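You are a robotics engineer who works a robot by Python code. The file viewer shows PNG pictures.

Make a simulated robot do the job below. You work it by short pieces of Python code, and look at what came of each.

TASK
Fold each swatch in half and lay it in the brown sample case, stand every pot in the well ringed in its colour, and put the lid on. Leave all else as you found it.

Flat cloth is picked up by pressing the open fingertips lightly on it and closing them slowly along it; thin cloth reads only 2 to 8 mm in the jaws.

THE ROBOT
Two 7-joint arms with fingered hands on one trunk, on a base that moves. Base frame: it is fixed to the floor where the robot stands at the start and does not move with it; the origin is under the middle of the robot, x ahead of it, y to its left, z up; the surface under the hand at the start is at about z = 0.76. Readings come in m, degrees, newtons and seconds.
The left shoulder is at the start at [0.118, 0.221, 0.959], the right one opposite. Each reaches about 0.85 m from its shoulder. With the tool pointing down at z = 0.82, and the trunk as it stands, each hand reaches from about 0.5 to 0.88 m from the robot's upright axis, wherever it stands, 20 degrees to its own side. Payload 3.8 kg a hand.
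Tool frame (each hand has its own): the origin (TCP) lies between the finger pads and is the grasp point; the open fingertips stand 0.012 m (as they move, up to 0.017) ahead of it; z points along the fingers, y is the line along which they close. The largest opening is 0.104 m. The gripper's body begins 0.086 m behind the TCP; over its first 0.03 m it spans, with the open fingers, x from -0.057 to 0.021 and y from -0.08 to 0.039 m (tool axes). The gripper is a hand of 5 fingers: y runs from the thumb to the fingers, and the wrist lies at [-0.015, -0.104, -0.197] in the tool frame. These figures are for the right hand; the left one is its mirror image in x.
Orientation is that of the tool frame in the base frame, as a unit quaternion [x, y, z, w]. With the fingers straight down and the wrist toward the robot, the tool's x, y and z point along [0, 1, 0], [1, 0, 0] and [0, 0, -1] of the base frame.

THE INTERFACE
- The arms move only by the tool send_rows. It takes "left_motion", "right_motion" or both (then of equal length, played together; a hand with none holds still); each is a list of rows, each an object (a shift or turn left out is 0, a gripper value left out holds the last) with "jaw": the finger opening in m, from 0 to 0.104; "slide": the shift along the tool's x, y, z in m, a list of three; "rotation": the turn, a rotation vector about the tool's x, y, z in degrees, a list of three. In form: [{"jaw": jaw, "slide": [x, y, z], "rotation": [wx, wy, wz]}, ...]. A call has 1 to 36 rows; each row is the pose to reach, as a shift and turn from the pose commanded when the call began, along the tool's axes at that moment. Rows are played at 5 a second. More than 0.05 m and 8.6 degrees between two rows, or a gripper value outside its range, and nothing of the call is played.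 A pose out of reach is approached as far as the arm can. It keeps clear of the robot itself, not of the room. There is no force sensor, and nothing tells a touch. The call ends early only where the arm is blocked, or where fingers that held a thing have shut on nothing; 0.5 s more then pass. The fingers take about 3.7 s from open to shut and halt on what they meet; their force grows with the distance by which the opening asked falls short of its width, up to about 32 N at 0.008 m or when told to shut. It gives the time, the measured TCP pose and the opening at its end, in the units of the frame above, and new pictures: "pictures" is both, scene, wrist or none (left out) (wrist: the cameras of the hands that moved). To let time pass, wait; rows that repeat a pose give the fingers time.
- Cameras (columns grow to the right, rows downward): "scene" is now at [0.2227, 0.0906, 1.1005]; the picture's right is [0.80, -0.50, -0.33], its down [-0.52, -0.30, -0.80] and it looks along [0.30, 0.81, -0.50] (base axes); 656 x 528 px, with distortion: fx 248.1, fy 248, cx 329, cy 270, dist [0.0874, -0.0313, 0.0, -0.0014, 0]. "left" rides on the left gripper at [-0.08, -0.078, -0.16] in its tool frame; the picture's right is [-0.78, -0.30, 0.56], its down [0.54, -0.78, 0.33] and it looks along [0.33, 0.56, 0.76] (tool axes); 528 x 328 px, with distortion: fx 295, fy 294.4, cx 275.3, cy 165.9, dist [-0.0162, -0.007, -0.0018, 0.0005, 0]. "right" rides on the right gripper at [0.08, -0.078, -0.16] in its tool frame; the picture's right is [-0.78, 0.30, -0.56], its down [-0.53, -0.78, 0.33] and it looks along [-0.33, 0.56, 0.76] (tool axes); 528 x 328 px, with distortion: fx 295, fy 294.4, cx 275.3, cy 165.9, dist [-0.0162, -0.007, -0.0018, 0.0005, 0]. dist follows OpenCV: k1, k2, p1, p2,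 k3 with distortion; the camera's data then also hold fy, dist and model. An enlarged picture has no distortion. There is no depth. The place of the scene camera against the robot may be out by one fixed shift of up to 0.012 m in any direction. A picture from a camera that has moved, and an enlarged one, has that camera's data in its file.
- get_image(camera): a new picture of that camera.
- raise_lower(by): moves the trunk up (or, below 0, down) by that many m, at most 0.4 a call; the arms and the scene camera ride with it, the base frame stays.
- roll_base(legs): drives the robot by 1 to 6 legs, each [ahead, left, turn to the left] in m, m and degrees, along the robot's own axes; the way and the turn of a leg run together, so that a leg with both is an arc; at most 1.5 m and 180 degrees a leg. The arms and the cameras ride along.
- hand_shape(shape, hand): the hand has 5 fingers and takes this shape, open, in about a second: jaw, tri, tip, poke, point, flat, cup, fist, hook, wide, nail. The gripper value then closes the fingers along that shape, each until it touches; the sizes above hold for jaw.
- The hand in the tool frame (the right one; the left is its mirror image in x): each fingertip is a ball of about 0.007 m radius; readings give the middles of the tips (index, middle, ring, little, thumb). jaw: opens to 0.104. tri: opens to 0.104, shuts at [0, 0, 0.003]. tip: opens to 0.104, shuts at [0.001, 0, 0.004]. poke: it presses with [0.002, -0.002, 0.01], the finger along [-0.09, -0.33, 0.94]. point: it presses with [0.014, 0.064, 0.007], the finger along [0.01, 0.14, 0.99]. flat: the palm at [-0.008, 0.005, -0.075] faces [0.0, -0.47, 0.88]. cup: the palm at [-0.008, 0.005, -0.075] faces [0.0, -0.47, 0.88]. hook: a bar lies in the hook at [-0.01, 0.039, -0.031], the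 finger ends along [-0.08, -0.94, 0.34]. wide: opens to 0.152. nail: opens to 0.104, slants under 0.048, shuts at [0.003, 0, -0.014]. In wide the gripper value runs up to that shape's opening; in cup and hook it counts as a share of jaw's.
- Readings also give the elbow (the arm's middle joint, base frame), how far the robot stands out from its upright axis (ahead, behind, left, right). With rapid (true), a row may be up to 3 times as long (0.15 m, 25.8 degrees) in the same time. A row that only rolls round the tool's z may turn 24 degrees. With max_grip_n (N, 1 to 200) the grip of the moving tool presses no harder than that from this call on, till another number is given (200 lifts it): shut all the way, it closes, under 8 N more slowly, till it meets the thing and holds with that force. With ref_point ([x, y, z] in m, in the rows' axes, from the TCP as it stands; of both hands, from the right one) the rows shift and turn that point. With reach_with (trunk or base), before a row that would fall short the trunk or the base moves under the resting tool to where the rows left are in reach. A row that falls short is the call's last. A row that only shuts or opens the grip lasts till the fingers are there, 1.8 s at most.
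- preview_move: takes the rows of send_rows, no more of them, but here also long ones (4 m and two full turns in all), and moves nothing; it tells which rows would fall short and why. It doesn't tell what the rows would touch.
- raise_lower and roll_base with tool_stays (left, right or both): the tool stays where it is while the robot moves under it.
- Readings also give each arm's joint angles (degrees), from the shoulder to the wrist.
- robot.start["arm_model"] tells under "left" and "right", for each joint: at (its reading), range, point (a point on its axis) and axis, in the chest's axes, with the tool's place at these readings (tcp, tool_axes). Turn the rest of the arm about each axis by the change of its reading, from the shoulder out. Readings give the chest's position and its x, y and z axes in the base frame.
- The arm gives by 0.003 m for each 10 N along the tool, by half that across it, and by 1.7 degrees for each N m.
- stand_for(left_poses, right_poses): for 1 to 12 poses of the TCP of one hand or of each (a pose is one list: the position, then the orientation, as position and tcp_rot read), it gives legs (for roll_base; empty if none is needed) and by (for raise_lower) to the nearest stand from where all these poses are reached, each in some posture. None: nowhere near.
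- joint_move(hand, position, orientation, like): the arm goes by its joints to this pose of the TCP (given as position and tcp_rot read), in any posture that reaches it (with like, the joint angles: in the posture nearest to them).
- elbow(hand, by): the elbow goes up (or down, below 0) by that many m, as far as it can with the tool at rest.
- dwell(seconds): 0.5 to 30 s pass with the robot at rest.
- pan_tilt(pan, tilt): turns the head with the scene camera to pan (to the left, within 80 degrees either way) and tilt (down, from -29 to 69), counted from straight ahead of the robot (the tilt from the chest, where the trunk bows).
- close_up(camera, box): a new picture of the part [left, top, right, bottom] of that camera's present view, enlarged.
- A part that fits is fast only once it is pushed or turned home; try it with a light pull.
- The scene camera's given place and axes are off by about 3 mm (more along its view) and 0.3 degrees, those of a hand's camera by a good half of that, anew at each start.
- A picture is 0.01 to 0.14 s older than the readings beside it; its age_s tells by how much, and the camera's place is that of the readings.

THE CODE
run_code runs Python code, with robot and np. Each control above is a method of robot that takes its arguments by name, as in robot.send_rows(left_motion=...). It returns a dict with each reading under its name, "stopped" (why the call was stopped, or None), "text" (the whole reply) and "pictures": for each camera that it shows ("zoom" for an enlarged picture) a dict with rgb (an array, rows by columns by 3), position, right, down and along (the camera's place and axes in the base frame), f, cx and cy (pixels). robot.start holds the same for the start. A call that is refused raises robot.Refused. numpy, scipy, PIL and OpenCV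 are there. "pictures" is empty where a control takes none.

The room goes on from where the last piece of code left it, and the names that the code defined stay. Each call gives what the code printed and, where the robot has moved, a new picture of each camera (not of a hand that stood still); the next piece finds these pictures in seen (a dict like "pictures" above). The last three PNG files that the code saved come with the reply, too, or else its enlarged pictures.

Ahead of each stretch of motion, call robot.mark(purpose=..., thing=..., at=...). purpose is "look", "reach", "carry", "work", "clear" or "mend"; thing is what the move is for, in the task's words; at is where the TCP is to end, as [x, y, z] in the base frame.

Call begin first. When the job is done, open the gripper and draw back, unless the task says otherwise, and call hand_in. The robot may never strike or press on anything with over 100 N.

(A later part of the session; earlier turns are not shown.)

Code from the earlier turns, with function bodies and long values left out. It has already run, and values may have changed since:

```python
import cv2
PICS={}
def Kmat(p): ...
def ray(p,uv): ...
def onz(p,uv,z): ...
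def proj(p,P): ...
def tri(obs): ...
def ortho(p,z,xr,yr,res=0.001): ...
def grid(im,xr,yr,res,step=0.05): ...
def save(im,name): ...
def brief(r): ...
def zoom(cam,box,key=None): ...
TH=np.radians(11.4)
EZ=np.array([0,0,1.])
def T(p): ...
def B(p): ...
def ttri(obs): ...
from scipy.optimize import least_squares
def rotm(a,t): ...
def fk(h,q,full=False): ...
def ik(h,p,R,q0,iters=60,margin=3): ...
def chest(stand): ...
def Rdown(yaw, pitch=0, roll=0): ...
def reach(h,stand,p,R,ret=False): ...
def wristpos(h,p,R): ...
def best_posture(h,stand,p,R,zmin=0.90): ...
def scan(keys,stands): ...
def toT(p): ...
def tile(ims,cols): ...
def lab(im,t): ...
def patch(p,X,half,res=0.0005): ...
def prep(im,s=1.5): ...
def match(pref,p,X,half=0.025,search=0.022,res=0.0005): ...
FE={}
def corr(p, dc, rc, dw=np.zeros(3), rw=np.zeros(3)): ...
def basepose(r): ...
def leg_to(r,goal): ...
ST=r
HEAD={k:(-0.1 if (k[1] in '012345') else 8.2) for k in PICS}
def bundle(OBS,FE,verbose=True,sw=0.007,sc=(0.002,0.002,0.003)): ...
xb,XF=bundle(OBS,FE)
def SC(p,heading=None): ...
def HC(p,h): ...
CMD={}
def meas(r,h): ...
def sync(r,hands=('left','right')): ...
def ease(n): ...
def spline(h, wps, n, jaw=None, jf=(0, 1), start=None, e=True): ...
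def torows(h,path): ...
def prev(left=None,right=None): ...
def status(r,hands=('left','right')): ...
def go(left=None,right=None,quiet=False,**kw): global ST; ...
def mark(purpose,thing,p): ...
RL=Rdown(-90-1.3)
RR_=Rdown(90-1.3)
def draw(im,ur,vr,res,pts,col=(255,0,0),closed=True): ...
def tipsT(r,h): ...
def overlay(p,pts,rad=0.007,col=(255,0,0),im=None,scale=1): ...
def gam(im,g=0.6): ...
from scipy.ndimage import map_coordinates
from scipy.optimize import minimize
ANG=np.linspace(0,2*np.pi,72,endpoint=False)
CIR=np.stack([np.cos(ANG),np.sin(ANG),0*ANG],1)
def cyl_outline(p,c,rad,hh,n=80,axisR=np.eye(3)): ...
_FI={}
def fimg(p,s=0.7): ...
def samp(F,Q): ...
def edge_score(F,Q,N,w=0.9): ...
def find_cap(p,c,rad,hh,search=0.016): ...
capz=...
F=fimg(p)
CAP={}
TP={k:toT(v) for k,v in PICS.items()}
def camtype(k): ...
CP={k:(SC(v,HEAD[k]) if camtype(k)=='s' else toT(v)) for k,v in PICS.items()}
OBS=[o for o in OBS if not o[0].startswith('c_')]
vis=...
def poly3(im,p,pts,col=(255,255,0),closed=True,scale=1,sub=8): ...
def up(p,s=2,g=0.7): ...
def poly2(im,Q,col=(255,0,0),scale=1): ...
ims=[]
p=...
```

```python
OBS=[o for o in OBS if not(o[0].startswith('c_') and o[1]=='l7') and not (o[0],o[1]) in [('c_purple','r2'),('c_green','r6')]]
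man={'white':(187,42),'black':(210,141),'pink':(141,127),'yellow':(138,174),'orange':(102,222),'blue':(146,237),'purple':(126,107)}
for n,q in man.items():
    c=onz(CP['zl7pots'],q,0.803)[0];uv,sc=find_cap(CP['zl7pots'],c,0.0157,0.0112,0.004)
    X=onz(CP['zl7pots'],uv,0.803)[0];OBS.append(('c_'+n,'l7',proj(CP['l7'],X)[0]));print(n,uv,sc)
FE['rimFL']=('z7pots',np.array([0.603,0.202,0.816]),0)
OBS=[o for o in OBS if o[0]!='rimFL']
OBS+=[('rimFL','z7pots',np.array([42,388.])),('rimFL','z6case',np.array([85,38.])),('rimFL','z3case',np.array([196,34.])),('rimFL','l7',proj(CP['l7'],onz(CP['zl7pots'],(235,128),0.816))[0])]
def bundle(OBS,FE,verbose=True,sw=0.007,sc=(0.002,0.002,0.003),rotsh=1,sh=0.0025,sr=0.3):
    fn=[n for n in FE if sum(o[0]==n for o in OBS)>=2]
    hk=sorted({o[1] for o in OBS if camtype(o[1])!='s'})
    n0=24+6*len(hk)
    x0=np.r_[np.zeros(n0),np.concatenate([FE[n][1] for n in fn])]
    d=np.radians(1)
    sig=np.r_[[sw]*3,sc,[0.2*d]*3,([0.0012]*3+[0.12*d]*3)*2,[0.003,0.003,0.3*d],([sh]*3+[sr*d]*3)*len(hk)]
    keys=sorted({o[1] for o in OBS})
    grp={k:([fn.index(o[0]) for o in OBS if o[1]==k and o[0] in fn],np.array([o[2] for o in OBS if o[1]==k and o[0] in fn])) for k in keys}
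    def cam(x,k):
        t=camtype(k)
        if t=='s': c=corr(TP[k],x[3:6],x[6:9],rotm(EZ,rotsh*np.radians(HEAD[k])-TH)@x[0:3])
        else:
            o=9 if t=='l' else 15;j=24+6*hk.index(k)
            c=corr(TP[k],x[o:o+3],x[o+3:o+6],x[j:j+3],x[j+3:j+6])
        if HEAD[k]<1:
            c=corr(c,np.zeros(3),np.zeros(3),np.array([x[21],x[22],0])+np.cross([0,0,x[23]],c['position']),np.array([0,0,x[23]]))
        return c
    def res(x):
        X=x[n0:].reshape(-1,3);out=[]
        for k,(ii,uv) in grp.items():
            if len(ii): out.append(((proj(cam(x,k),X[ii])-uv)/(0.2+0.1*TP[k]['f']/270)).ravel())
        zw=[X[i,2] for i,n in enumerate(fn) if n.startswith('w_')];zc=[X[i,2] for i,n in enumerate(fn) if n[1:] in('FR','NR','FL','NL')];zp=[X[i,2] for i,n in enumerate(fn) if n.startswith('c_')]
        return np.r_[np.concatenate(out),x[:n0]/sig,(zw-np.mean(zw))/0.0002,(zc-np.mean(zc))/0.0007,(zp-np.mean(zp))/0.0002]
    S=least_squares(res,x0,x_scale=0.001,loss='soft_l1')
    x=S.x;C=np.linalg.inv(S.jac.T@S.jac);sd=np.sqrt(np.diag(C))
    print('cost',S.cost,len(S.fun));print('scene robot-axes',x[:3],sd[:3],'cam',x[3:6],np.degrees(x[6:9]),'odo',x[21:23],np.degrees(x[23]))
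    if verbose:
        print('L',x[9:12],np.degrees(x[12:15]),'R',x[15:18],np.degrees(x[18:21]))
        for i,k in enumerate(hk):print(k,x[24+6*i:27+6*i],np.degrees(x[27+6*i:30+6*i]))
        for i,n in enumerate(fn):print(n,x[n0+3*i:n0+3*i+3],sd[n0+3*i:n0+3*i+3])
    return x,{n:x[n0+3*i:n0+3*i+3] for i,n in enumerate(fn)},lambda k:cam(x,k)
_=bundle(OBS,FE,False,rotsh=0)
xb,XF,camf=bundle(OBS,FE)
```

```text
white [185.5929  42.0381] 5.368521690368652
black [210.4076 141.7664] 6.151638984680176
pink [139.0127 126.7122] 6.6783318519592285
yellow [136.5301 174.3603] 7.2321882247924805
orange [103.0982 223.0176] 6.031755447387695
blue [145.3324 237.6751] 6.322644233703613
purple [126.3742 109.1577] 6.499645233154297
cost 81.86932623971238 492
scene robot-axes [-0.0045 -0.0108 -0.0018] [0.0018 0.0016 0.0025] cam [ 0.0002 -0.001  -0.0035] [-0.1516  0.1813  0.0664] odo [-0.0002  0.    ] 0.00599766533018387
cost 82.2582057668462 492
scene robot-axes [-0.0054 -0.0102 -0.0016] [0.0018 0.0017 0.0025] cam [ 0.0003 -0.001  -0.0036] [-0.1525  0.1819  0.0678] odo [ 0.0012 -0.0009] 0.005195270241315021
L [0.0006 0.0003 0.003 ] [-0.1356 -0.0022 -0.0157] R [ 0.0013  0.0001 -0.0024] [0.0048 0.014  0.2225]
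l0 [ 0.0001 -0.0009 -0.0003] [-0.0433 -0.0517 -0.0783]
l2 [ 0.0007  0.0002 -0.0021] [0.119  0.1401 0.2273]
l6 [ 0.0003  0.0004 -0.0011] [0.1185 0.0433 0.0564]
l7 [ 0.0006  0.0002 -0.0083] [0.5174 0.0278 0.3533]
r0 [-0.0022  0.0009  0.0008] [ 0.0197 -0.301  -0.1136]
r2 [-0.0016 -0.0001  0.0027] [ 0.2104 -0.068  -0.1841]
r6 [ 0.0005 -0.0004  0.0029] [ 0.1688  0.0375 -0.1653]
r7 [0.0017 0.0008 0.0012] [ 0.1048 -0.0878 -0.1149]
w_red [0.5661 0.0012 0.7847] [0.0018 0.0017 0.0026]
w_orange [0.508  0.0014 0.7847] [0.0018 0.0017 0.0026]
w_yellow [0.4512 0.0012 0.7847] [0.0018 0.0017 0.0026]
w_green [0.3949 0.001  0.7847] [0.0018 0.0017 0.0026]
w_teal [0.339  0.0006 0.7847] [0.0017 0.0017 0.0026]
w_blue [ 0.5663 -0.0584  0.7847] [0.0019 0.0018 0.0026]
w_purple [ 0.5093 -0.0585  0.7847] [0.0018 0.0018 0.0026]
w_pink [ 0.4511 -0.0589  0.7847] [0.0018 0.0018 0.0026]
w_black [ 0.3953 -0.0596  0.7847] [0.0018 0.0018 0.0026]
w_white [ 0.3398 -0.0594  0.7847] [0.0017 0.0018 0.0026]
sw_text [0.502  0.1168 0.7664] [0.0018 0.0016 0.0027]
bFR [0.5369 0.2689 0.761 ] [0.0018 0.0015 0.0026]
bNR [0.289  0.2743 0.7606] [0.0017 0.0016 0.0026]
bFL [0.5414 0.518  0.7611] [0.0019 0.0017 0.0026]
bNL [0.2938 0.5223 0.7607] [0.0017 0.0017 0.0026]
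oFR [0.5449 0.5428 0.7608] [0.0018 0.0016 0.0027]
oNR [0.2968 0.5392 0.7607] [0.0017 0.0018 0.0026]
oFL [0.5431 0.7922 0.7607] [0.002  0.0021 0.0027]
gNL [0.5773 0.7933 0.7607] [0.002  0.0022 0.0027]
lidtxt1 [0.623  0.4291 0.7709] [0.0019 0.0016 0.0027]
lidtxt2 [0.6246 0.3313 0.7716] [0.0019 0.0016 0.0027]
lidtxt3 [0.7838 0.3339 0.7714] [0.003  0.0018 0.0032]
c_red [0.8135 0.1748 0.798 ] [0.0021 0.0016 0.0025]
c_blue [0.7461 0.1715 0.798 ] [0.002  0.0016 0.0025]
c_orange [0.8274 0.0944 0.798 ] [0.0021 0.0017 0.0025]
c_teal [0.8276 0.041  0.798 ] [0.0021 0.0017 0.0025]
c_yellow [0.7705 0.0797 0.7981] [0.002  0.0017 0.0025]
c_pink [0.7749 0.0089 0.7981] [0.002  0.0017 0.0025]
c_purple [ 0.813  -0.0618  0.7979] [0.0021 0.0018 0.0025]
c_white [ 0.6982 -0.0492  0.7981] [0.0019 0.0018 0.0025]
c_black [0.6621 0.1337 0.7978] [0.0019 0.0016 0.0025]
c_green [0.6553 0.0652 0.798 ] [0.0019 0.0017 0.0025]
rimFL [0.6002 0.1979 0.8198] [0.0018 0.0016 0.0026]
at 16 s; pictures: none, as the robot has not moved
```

```python
for h in ('left','right'): CMD[h][0]=meas(ST,h)[0]+[0,0,0.0003]
pL=np.array([0.495,0.3922,0.7805]);pR=np.array([0.329,0.397,0.771])
L=spline('left',[(pL+[0,0.001,0.008],RL),(pL,RL)],5)
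R=spline('right',[(pR+[0,0.001,0.01],RR_),(pR,RR_)],5)
r=go(L,R)
zl=zoom('left',[200,130,380,328]);zr=zoom('right',[180,130,360,328])
```

```text
t 17.0 stopped None [("left joints allow a turn about the tool's z of", [120.0, -110.0]), ("right joints allow a turn about the tool's z of", [90.0, -60.0])]
left p [0.495  0.3916 0.781 ] err mm [-0.  -0.6  0.5] rot err [0.1 0.1 0.1] w 0.0529 q [31.1, 36.7, -24.9, 80.7, 77.9, -82.8, -75.7] elb [0.19 0.57 0.99]
   tips [[-0.0059, 0.0338, 0.0031], [0.0111, 0.0334, 0.0044], [0.0265, 0.0344, 0.0], [0.0422, 0.0349, -0.012], [0.0002, -0.0339, 0.0034]]
right p [0.329  0.3971 0.7713] err mm [-0.   0.1  0.3] rot err [-0.1  0.1 -0. ] w 0.0517 q [67.8, 1.9, -100.0, 84.6, 66.4, -40.9, -5.7] elb [ 0.29 -0.02  1.05]
   tips [[0.0066, 0.0329, 0.0043], [-0.011, 0.0327, 0.0037], [-0.0274, 0.033, -0.0003], [-0.042, 0.0361, -0.0121], [0.0006, -0.0326, 0.0028]]
chest [0.0024 0.1968 1.1953] base [ 0.001   0.1924 -3.2   ]
at 17 s; pictures: scene, right, left, 042_zoom.png, 043_zoom.png
```

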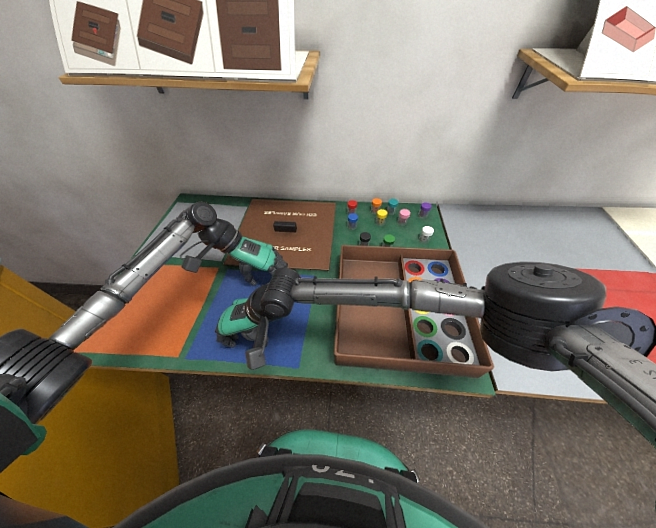

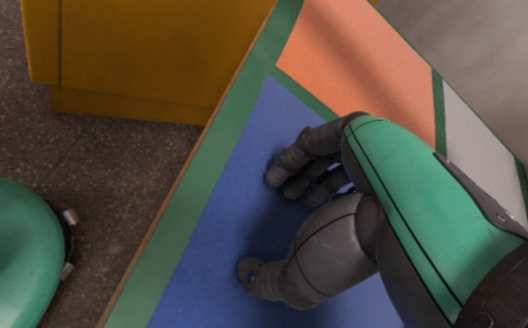

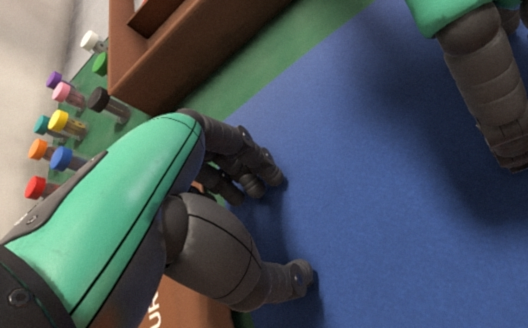

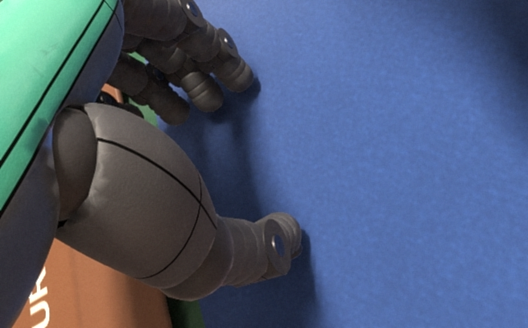

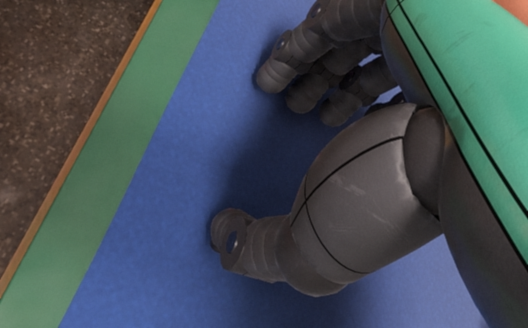

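```python
PICS['l8']=seen['left'];PICS['r8']=seen['right']
pL=np.array([0.495,0.3925,0.7755]);pR=np.array([0.329,0.397,0.767])
r=go(spline('left',[(pL,RL)],2),spline('right',[(pR,RR_)],2))
zl=zoom('left',[200,130,380,328]);zr=zoom('right',[180,130,360,328])
```

```text
t 17.9 stopped None [("left joints allow a turn about the tool's z of", [110.0, -110.0]), ("right joints allow a turn about the tool's z of", [90.0, -60.0])]
left p [0.495  0.3915 0.7786] err mm [ 0.  -1.   3.1] rot err [-0.3  0.   0.2] w 0.0526 q [30.9, 36.6, -24.8, 80.1, 78.1, -82.4, -76.3] elb [0.19 0.57 0.99]
   tips [[-0.0052, 0.0333, 0.0042], [0.0111, 0.0334, 0.0044], [0.0265, 0.0344, 0.0], [0.0422, 0.0349, -0.012], [0.0002, -0.0339, 0.0034]]
right p [0.328  0.397  0.7684] err mm [-1.  -0.   1.4] rot err [ 0.  0. -0.] w 0.0517 q [67.5, 1.8, -100.1, 84.2, 66.2, -40.7, -5.9] elb [ 0.29 -0.02  1.05]
   tips [[0.0066, 0.0329, 0.0043], [-0.011, 0.0327, 0.0037], [-0.0274, 0.033, -0.0003], [-0.042, 0.0361, -0.0121], [-0.0003, -0.0339, 0.003]]
chest [0.0016 0.1962 1.1955] base [ 0.001   0.1924 -3.2   ]
at 18 s; pictures: scene, 046_zoom.png, 047_zoom.png
```

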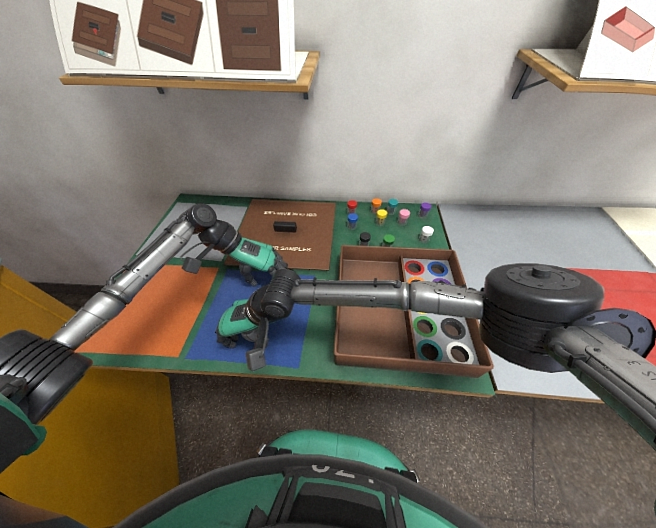

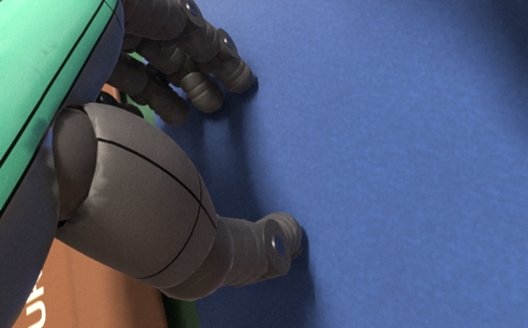

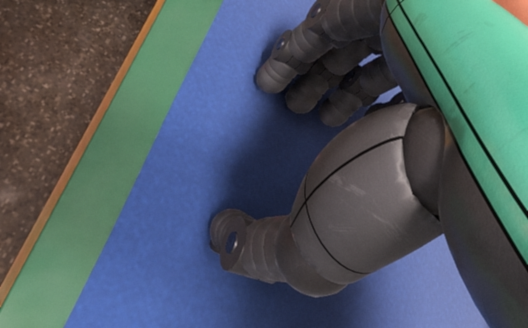

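```python
def img(cam): return robot.get_image(camera=cam)['pictures'][cam]
PICS['l9']=img('left');PICS['r9']=img('right')
def edge_v(p,z,u,v0,span=0.02,res=0.00025):
    im=ortho(p,z,(u-0.004,u+0.004),(v0-span,v0+span),res).astype(np.float32).mean(0)
    g=np.linalg.norm(cv2.GaussianBlur(im[None],(0,0),2)[0][4:]-cv2.GaussianBlur(im[None],(0,0),2)[0][:-4],axis=1)
    i=np.argmax(g);return v0+span-(i+2)*res,g[i]
for u in (0.40,0.45,0.49): print('left cam: right edge',u,edge_v(toT(PICS['l9']),0.7672,u,0.268),'tcp',meas(ST,'left')[0][1])
for u in (0.30,0.315,0.33): print('right cam: left edge',u,edge_v(toT(PICS['r9']),0.7571,u,0.518,0.012),'tcp',meas(ST,'right')[0][1])
```

```text
left cam: right edge 0.4 (np.float64(0.26475000000000004), np.float32(15.920138)) tcp 0.39147416855717565
left cam: right edge 0.45 (np.float64(0.2625), np.float32(17.473093)) tcp 0.39147416855717565
left cam: right edge 0.49 (np.float64(0.26175000000000004), np.float32(16.9968)) tcp 0.39147416855717565
right cam: left edge 0.3 (np.float64(0.52425), np.float32(15.711021)) tcp 0.39699261383209616
right cam: left edge 0.315 (np.float64(0.52375), np.float32(18.810152)) tcp 0.39699261383209616
right cam: left edge 0.33 (np.float64(0.52325), np.float32(18.74819)) tcp 0.39699261383209616
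at 18 s; pictures: none, as the robot has not moved
```

```python
mark('reach','blue swatch',pL)
def closing(h,p,R,j0=0.052,n=13):
    return [[np.array(p,float),R,float(j)] for j in np.linspace(j0,0,n+1)[1:]]+[[np.array(p,float),R,0.0]]
r=go(closing('left',[0.495,0.392,0.776],RL),closing('right',[0.329,0.397,0.766],RR_),pictures='both')
```

```text
t 19.4 stopped stopped in row 2 (right hand): the held thing left the tool; the commanded pose is now the measured one [("left joints allow a turn about the tool's z of", [110.0, -110.0]), ("right joints allow a turn about the tool's z of", [90.0, -60.0]), ('stopped in row 2 (right hand)', 'the held thing left the tool; the commanded pose is now the measured one')]
left p [0.4954 0.3924 0.7789] err mm [0.4 0.4 2.9] rot err [0.  0.1 0.2] w 0.0448 q [31.1, 36.6, -25.0, 80.1, 77.9, -82.6, -76.1] elb [0.19 0.57 0.98]
   tips [[-0.0057, 0.032, 0.0037], [0.0115, 0.0288, 0.0044], [0.027, 0.0287, 0.0004], [0.043, 0.0316, -0.0118], [-0.0002, -0.0298, 0.0029]]
right p [0.328  0.3988 0.7688] err mm [-1.   1.8  2.8] rot err [ 0.   0.  -0.1] w 0.047 q [67.4, 1.6, -100.1, 84.2, 66.1, -40.7, -5.7] elb [ 0.29 -0.02  1.05]
   tips [[0.0058, 0.0289, 0.0039], [-0.0114, 0.0296, 0.0044], [-0.0273, 0.0303, -0.0001], [-0.0428, 0.032, -0.0119], [-0.0003, -0.0339, 0.003]]
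chest [0.0022 0.1969 1.1954] base [ 0.001   0.1924 -3.2   ]
at 19 s; pictures: scene, right, left
```

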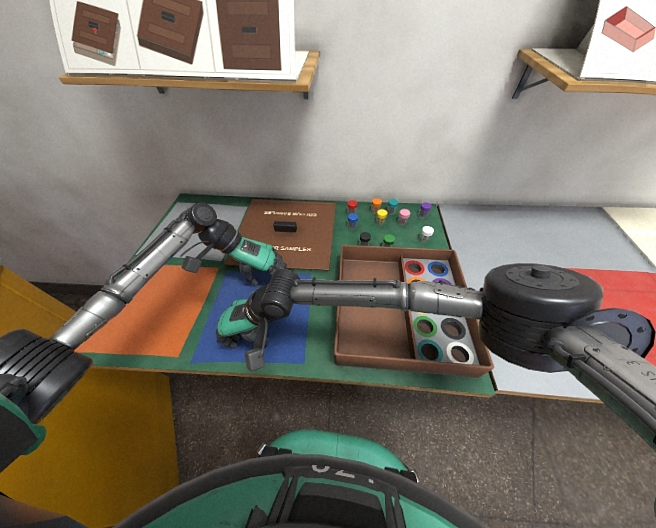

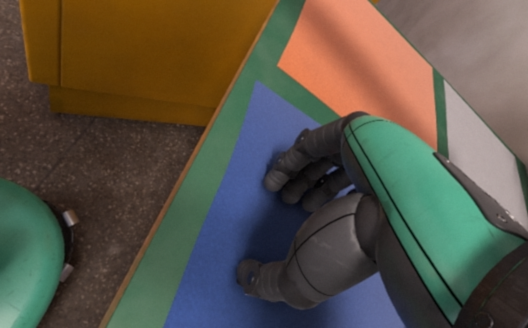

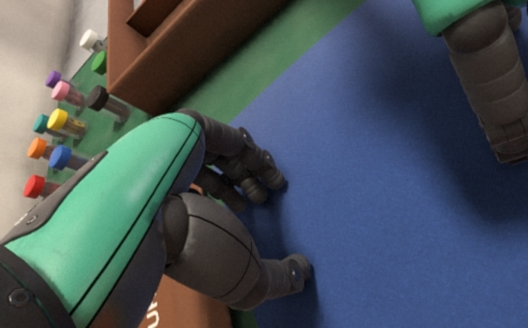

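```python
def SC(p,heading=None):
    if heading is None: heading=ST['robot x, y, heading'][2]
    return corr(toT(p),xb[3:6],xb[6:9],rotm(EZ,np.radians(heading)-TH)@xb[0:3])
z=zoom('scene',[175,250,335,380],'z10');z=SC(z)
ur=(0.24,0.6);vr=(0.18,0.62);res=0.0007
ims=[]
for p,zz in ((z,0.761),(toT(seen['left']),0.7672),(toT(seen['right']),0.7571)):
    im=grid(gam(ortho(p,zz,ur,vr,res),0.7),ur,vr,res);draw(im,ur,vr,res,[XF[n] for n in ('bFR','bNR','bNL','bFL')]);ims.append(im)
ims.append(gam(z['rgb'],0.7))
save(tile(ims,2),'o1.png')
```

```text
at 19 s; pictures: o1.png
```

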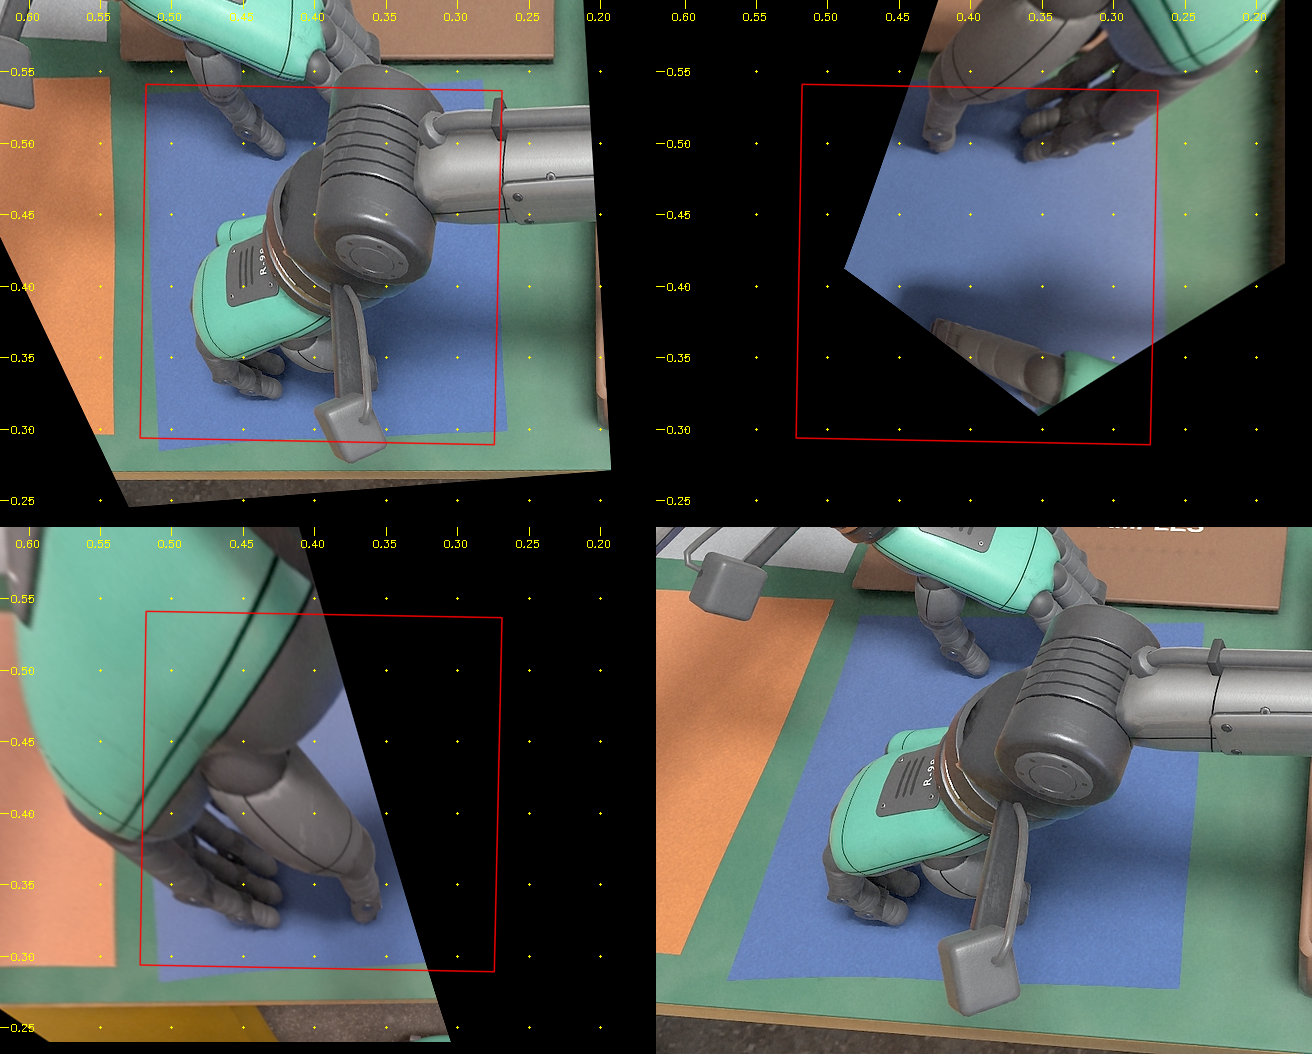

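```python
sync(ST);CMD['left'][2]=0.0448;CMD['right'][2]=0.047
RL2=Rdown(-91.3,1.0)
pl=CMD['left'][0]+[0,0,-0.0012];pr=CMD['right'][0]+[0,0,-0.0012]
L=[[pl,RL2,j] for j in (0.041,0.037,0.033)];R=[[pr,RR_,j] for j in (0.043,0.038,0.033)]
r=go(L,R)
def clothview(box=[175,250,335,380],ur=(0.24,0.6),vr=(0.18,0.62),ref=('bFR','bNR','bNL','bFL'),zl=0.7672,zr=0.7571):
    z=SC(zoom('scene',box));res=0.0007;ims=[]
    for p,zz in ((z,0.761),(toT(img('left')),zl),(toT(img('right')),zr)):
        im=grid(gam(ortho(p,zz,ur,vr,res),0.7),ur,vr,res)
        if ref: draw(im,ur,vr,res,[XF[n] if isinstance(n,str) else n for n in ref])
        ims.append(im)
    ims.append(gam(z['rgb'],0.7))
    save(tile(ims,2),'o1.png')
clothview()
```

```text
t 21.5 stopped stopped in row 2 (left hand): the held thing left the tool; the commanded pose is now the measured one [("left joints allow a turn about the tool's z of", [110.0, -110.0]), ("right joints allow a turn about the tool's z of", [90.0, -60.0]), ('stopped in row 2 (left hand)', 'the held thing left the tool; the commanded pose is now the measured one')]
left p [0.495  0.3911 0.7783] err mm [-0.5 -1.3  0.6] rot err [-0.  -0.   0.2] w 0.0403 q [30.7, 36.5, -24.5, 79.9, 78.7, -82.4, -76.8] elb [0.19 0.57 0.98]
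   tips [[-0.006, 0.0289, 0.0041], [0.011, 0.0246, 0.0038], [0.0272, 0.026, -0.0003], [0.0425, 0.0287, -0.012], [-0.0002, -0.0279, 0.0029]]
right p [0.3282 0.3982 0.769 ] err mm [ 0.2 -0.6  1.4] rot err [-0.1  0.  -0. ] w 0.0416 q [67.5, 1.6, -100.0, 84.2, 66.2, -40.9, -5.8] elb [ 0.29 -0.02  1.05]
   tips [[0.0062, 0.0293, 0.0037], [-0.0119, 0.0291, 0.0035], [-0.0273, 0.0303, -0.0001], [-0.0428, 0.032, -0.0119], [0.0004, -0.0286, 0.0042]]
chest [0.0022 0.1965 1.1955] base [ 0.0044  0.1952 -2.9   ]
at 22 s; pictures: scene, right, left, o1.png
```

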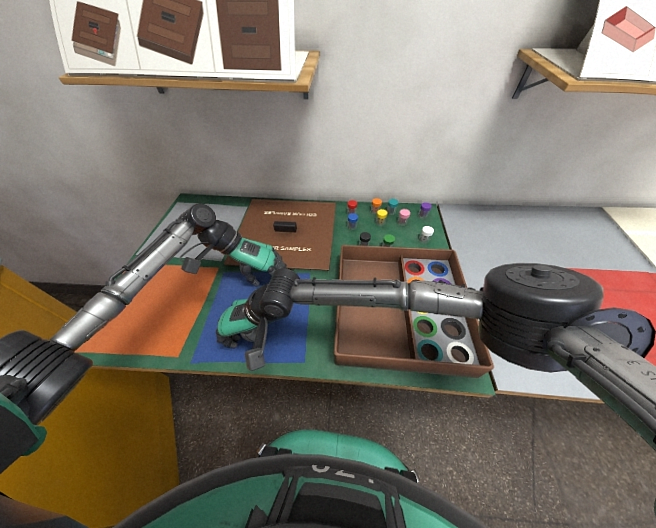

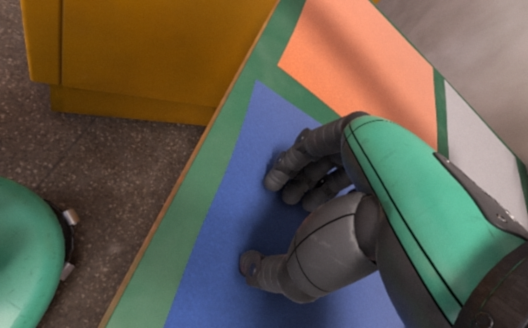

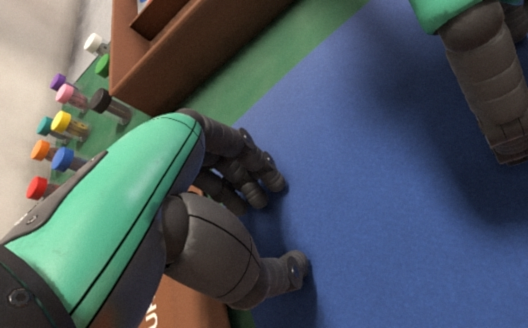

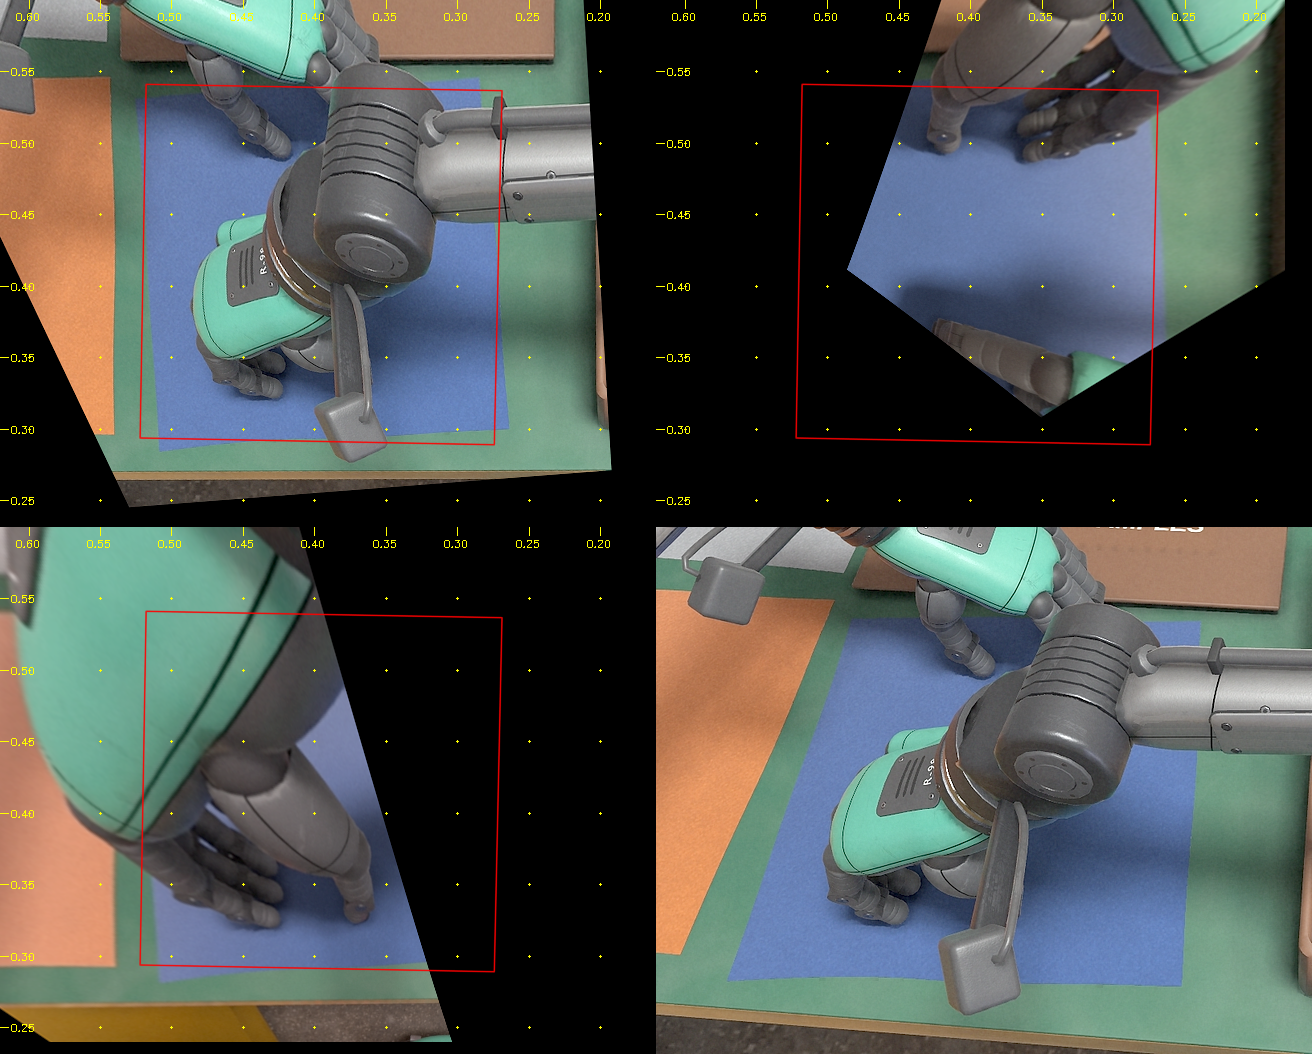

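```python
sync(ST);CMD['left'][2]=0.0403;CMD['right'][2]=0.0416
mark('mend','blue swatch',[0.495,0.398,0.787])
RL=Rdown(-90+4,1.0);RR_=Rdown(90+4,0.5)
pl=CMD['left'][0];pr=CMD['right'][0]
L=spline('left',[(pl+[0,0,0.005],CMD['left'][1]),(np.array([0.495,0.398,0.787]),RL)],6,jaw=0.06,jf=(0.3,1))
R=spline('right',[(pr+[0,0,0.005],CMD['right'][1]),(np.array([0.329,0.389,0.777]),RR_)],6,jaw=0.06,jf=(0.3,1))
r=go(L,R)
clothview()
```

```text
t 23.8 stopped None [("left joints allow a turn about the tool's z of", [120.0, -110.0]), ("right joints allow a turn about the tool's z of", [100.0, -60.0])]
left p [0.4955 0.3985 0.786 ] err mm [ 0.5  0.5 -1. ] rot err [-0.   0.  -0.2] w 0.0592 q [28.6, 38.1, -22.5, 83.1, 78.4, -80.5, -72.0] elb [0.18 0.58 0.98]
   tips [[-0.0065, 0.0372, 0.004], [0.0115, 0.0364, 0.004], [0.0272, 0.0375, -0.0005], [0.0421, 0.0398, -0.0115], [0.0011, -0.0379, 0.0021]]
right p [0.3289 0.3895 0.7752] err mm [-0.1  0.5 -1.8] rot err [-0.2 -0.1  0.2] w 0.0573 q [68.2, 3.0, -99.1, 84.6, 73.1, -41.7, -16.0] elb [ 0.29 -0.03  1.05]
   tips [[0.007, 0.0362, 0.0038], [-0.011, 0.0358, 0.0044], [-0.027, 0.0367, -0.0002], [-0.043, 0.0392, -0.0114], [-0.0005, -0.0364, 0.0031]]
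chest [0.0025 0.1968 1.1955] base [ 0.0043  0.1951 -3.    ]
at 24 s; pictures: scene, right, left, o1.png
```

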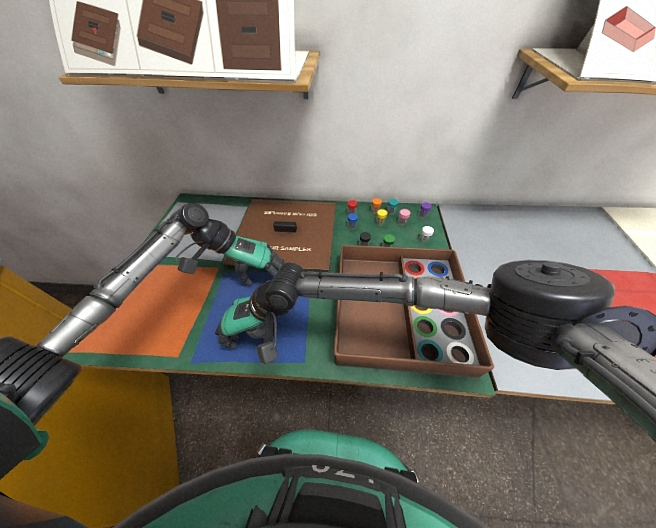

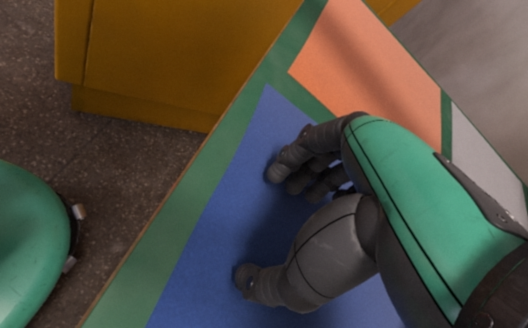

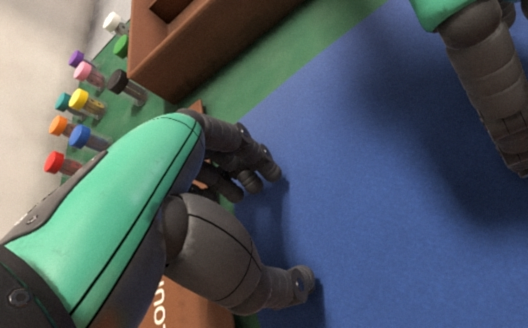

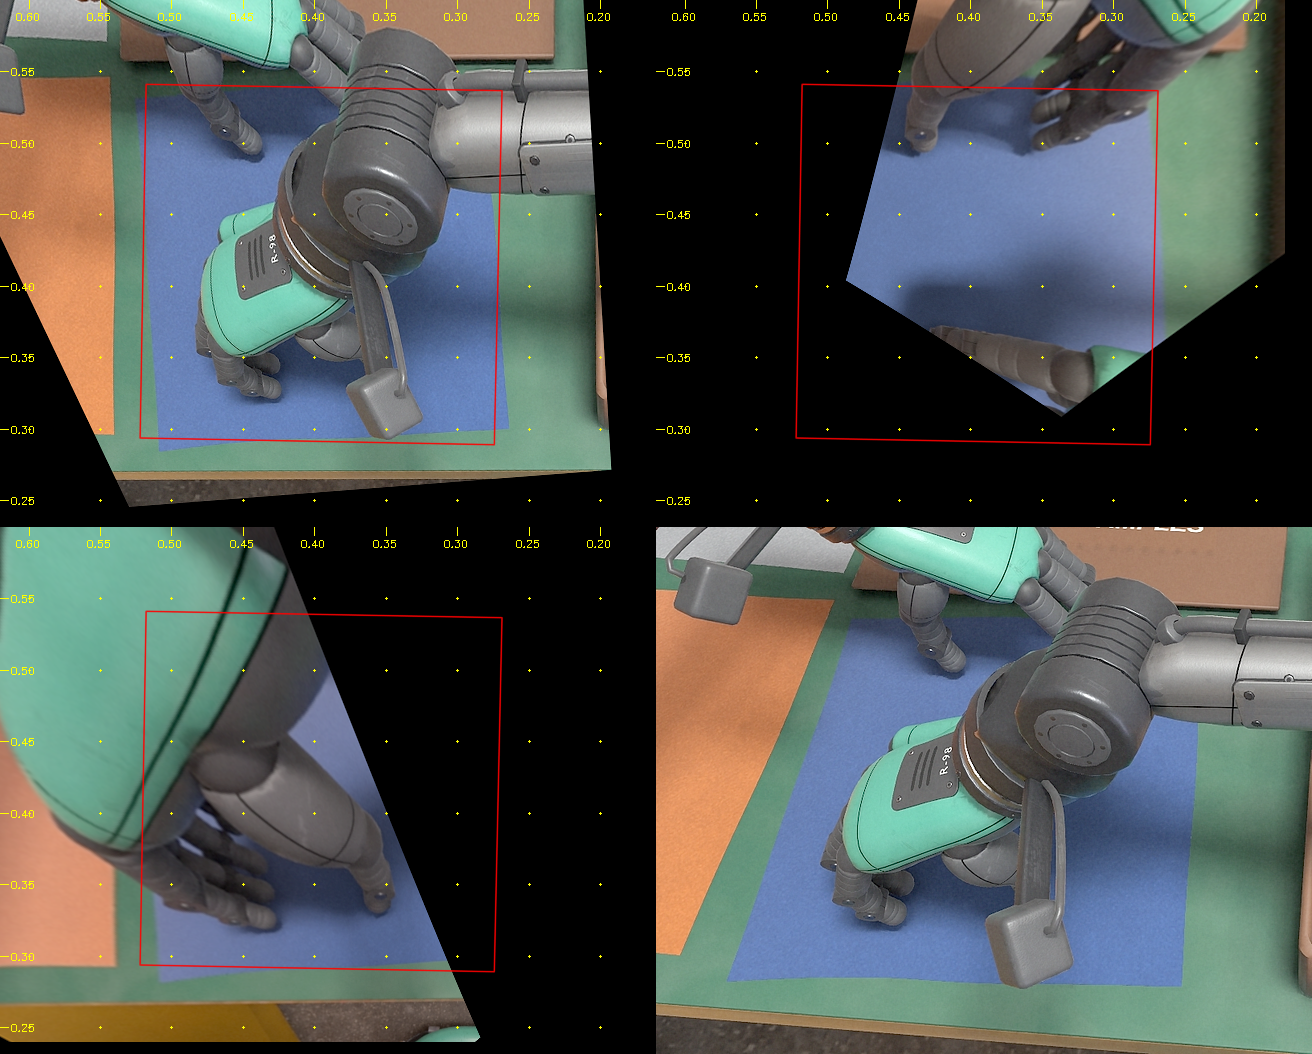

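```python
for h in ('left','right'): CMD[h][0]=meas(ST,h)[0]+[0,0,0.0002]
mark('reach','blue swatch',[0.495,0.398,0.776])
def presspinch(h,p,R,n=4):
    pa=spline(h,[(np.array(p,float),R)],3)
    return pa+[[pa[-1][0],R,0.0] for i in range(n)]
r=go(presspinch('left',[0.495,0.398,0.776],RL),presspinch('right',[0.329,0.389,0.766],RR_))
clothview()
```

```text
t 30.0 stopped stopped in row 6 (right hand): the held thing left the tool; the commanded pose is now the measured one [("left joints allow a turn about the tool's z of", [120.0, -110.0]), ("right joints allow a turn about the tool's z of", [100.0, -60.0]), ('stopped in row 6 (right hand)', 'the held thing left the tool; the commanded pose is now the measured one')]
left p [0.4963 0.3978 0.7777] err mm [ 1.3 -0.2  1.7] rot err [-0.   0.  -0.1] w 0.0007 q [28.5, 37.5, -22.8, 81.8, 78.1, -79.8, -72.9] elb [0.18 0.58 0.98]
   tips [[-0.0037, 0.0133, 0.0024], [0.0105, -0.0082, 0.0], [0.0269, 0.0014, 0.0011], [0.0421, 0.0036, -0.0122], [-0.0047, 0.0028, -0.0018]]
right p [0.33   0.3885 0.7673] err mm [ 1.  -0.5  1.3] rot err [-0.2 -0.1  0.2] w 0.0 q [67.4, 2.9, -99.4, 83.4, 73.2, -41.1, -17.1] elb [ 0.29 -0.03  1.05]
   tips [[0.0076, -0.0003, 0.003], [-0.0109, -0.0044, 0.0007], [-0.0266, 0.0, 0.0], [-0.0429, 0.0019, -0.0117], [-0.0009, -0.0038, -0.0003]]
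chest [0.0025 0.1967 1.1955] base [ 0.0043  0.1951 -2.9   ]
at 31 s; pictures: scene, right, left, o1.png
```

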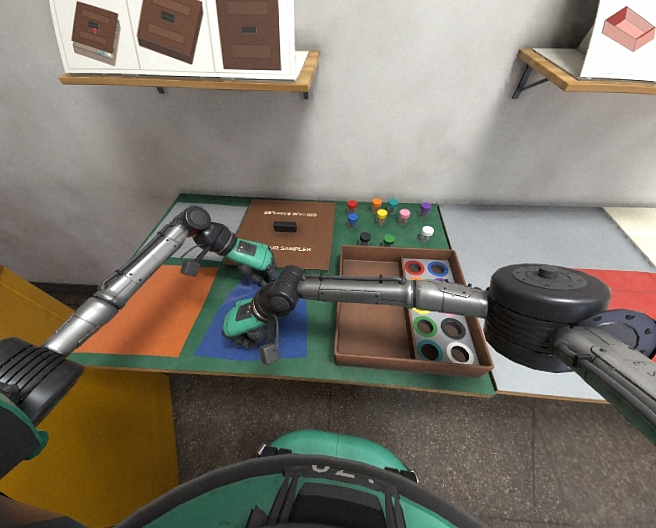

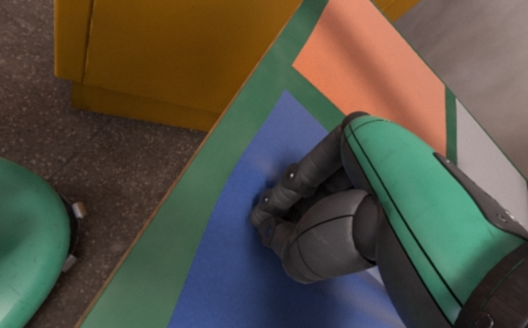

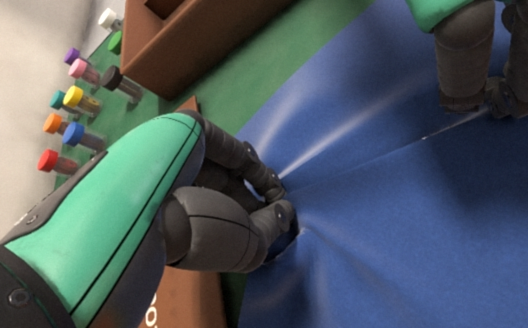

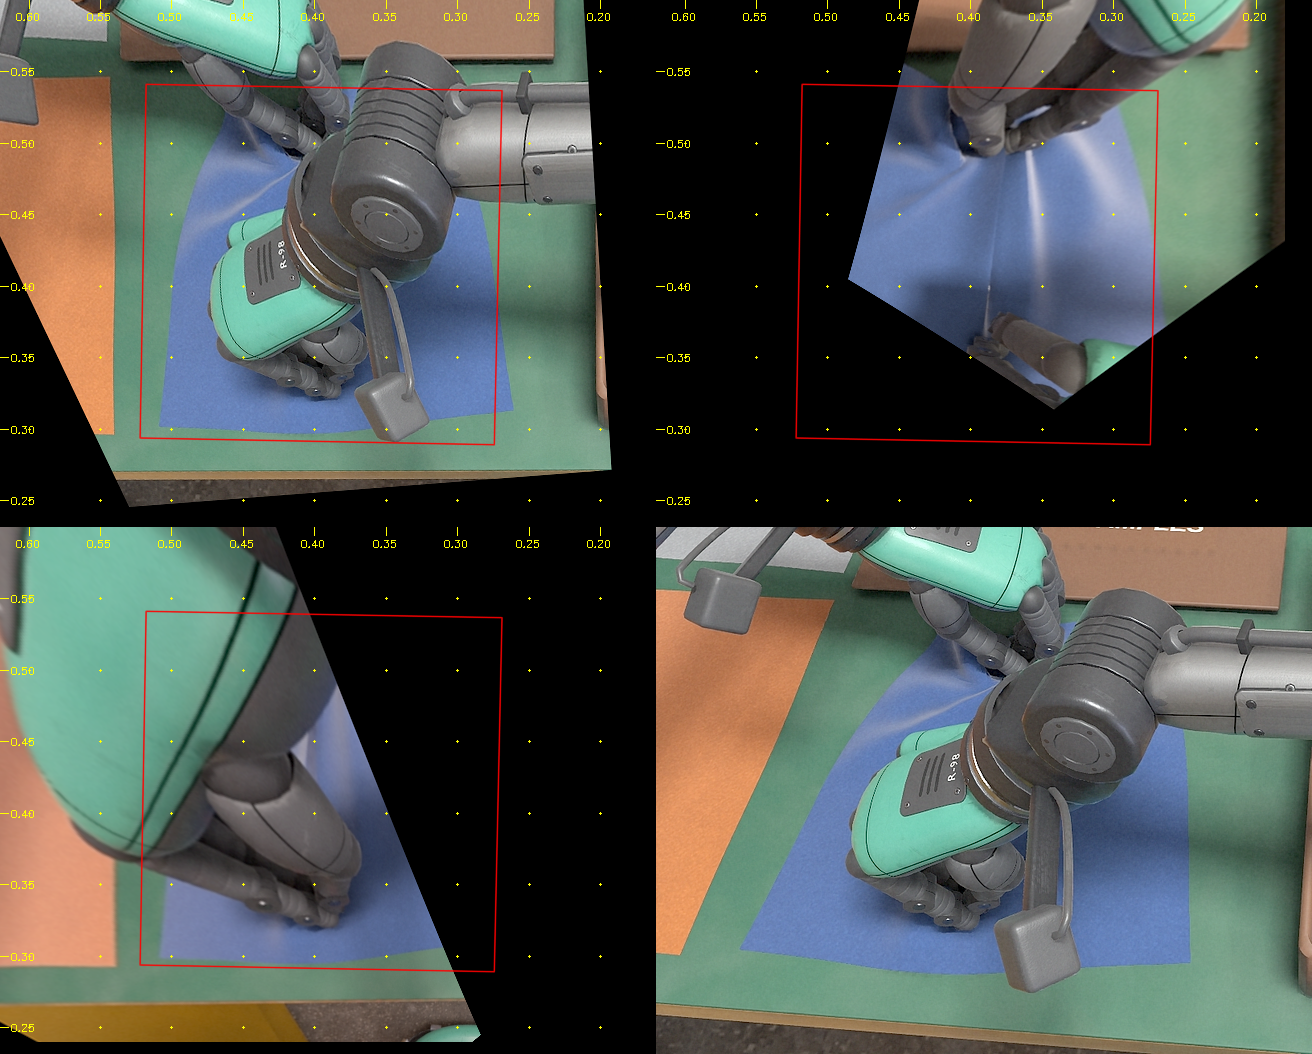

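```python
a=zoom('right',[210,150,350,290]);b=zoom('left',[220,130,360,270]);c=zoom('left',[400,30,528,170]);d=zoom('scene',[215,310,275,360])
save(tile([gam(x['rgb'],0.55) for x in (a,b,c,d)],2),'o1.png')
```

```text
at 33 s; pictures: o1.png
```

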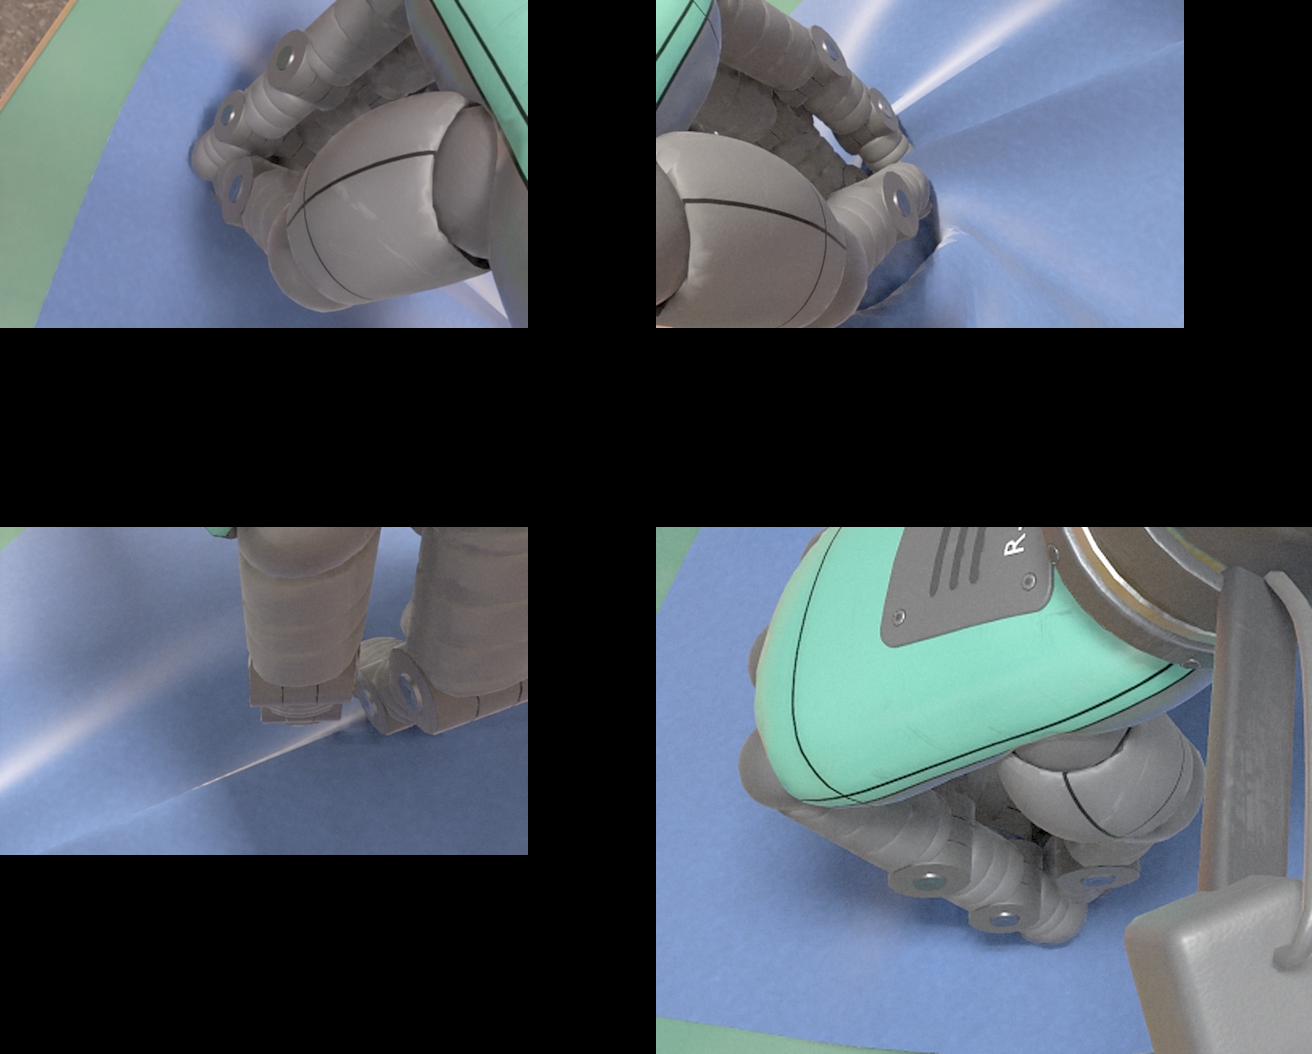

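```python
sync(ST);CMD['left'][2]=0.0;CMD['right'][2]=0.0
mark('mend','blue swatch',[0.335,0.388,0.782])
pl=CMD['left'][0];pr=CMD['right'][0]
L=spline('left',[(pl+[0,0,0.02],RL)],12)
R1=spline('right',[(pr+[0.003,0,0.014],RR_)],3)
R=R1+[[R1[-1][0],RR_,float(j)] for j in np.linspace(0.007,0.06,9)]
r=go(L,R)
clothview()
```

```text
t 36.1 stopped None [("left joints allow a turn about the tool's z of", [120.0, -110.0]), ("right joints allow a turn about the tool's z of", [100.0, -60.0])]
left p [0.4959 0.3981 0.7977] err mm [-0.5  0.3  0. ] rot err [ 0.1  0.  -0.2] w 0.0006 q [29.0, 38.6, -22.1, 84.5, 78.7, -81.5, -70.6] elb [0.18 0.58 0.99]
   tips [[-0.0038, 0.0142, 0.0035], [0.0102, -0.0094, -0.0008], [0.0271, 0.0013, 0.0009], [0.0421, 0.0036, -0.0122], [-0.0046, 0.0043, -0.0011]]
right p [0.3333 0.3892 0.7806] err mm [ 0.3  0.7 -0.7] rot err [-0.2 -0.1  0.1] w 0.0571 q [68.5, 3.2, -98.3, 84.6, 73.8, -42.4, -16.6] elb [ 0.29 -0.03  1.06]
   tips [[0.0066, 0.0372, 0.0037], [-0.0106, 0.0371, 0.0046], [-0.0277, 0.0368, -0.0008], [-0.0422, 0.0372, -0.0131], [-0.0005, -0.0373, 0.003]]
chest [0.0025 0.1968 1.1955] base [ 0.0043  0.1951 -3.    ]
at 36 s; pictures: scene, right, left, o1.png
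```

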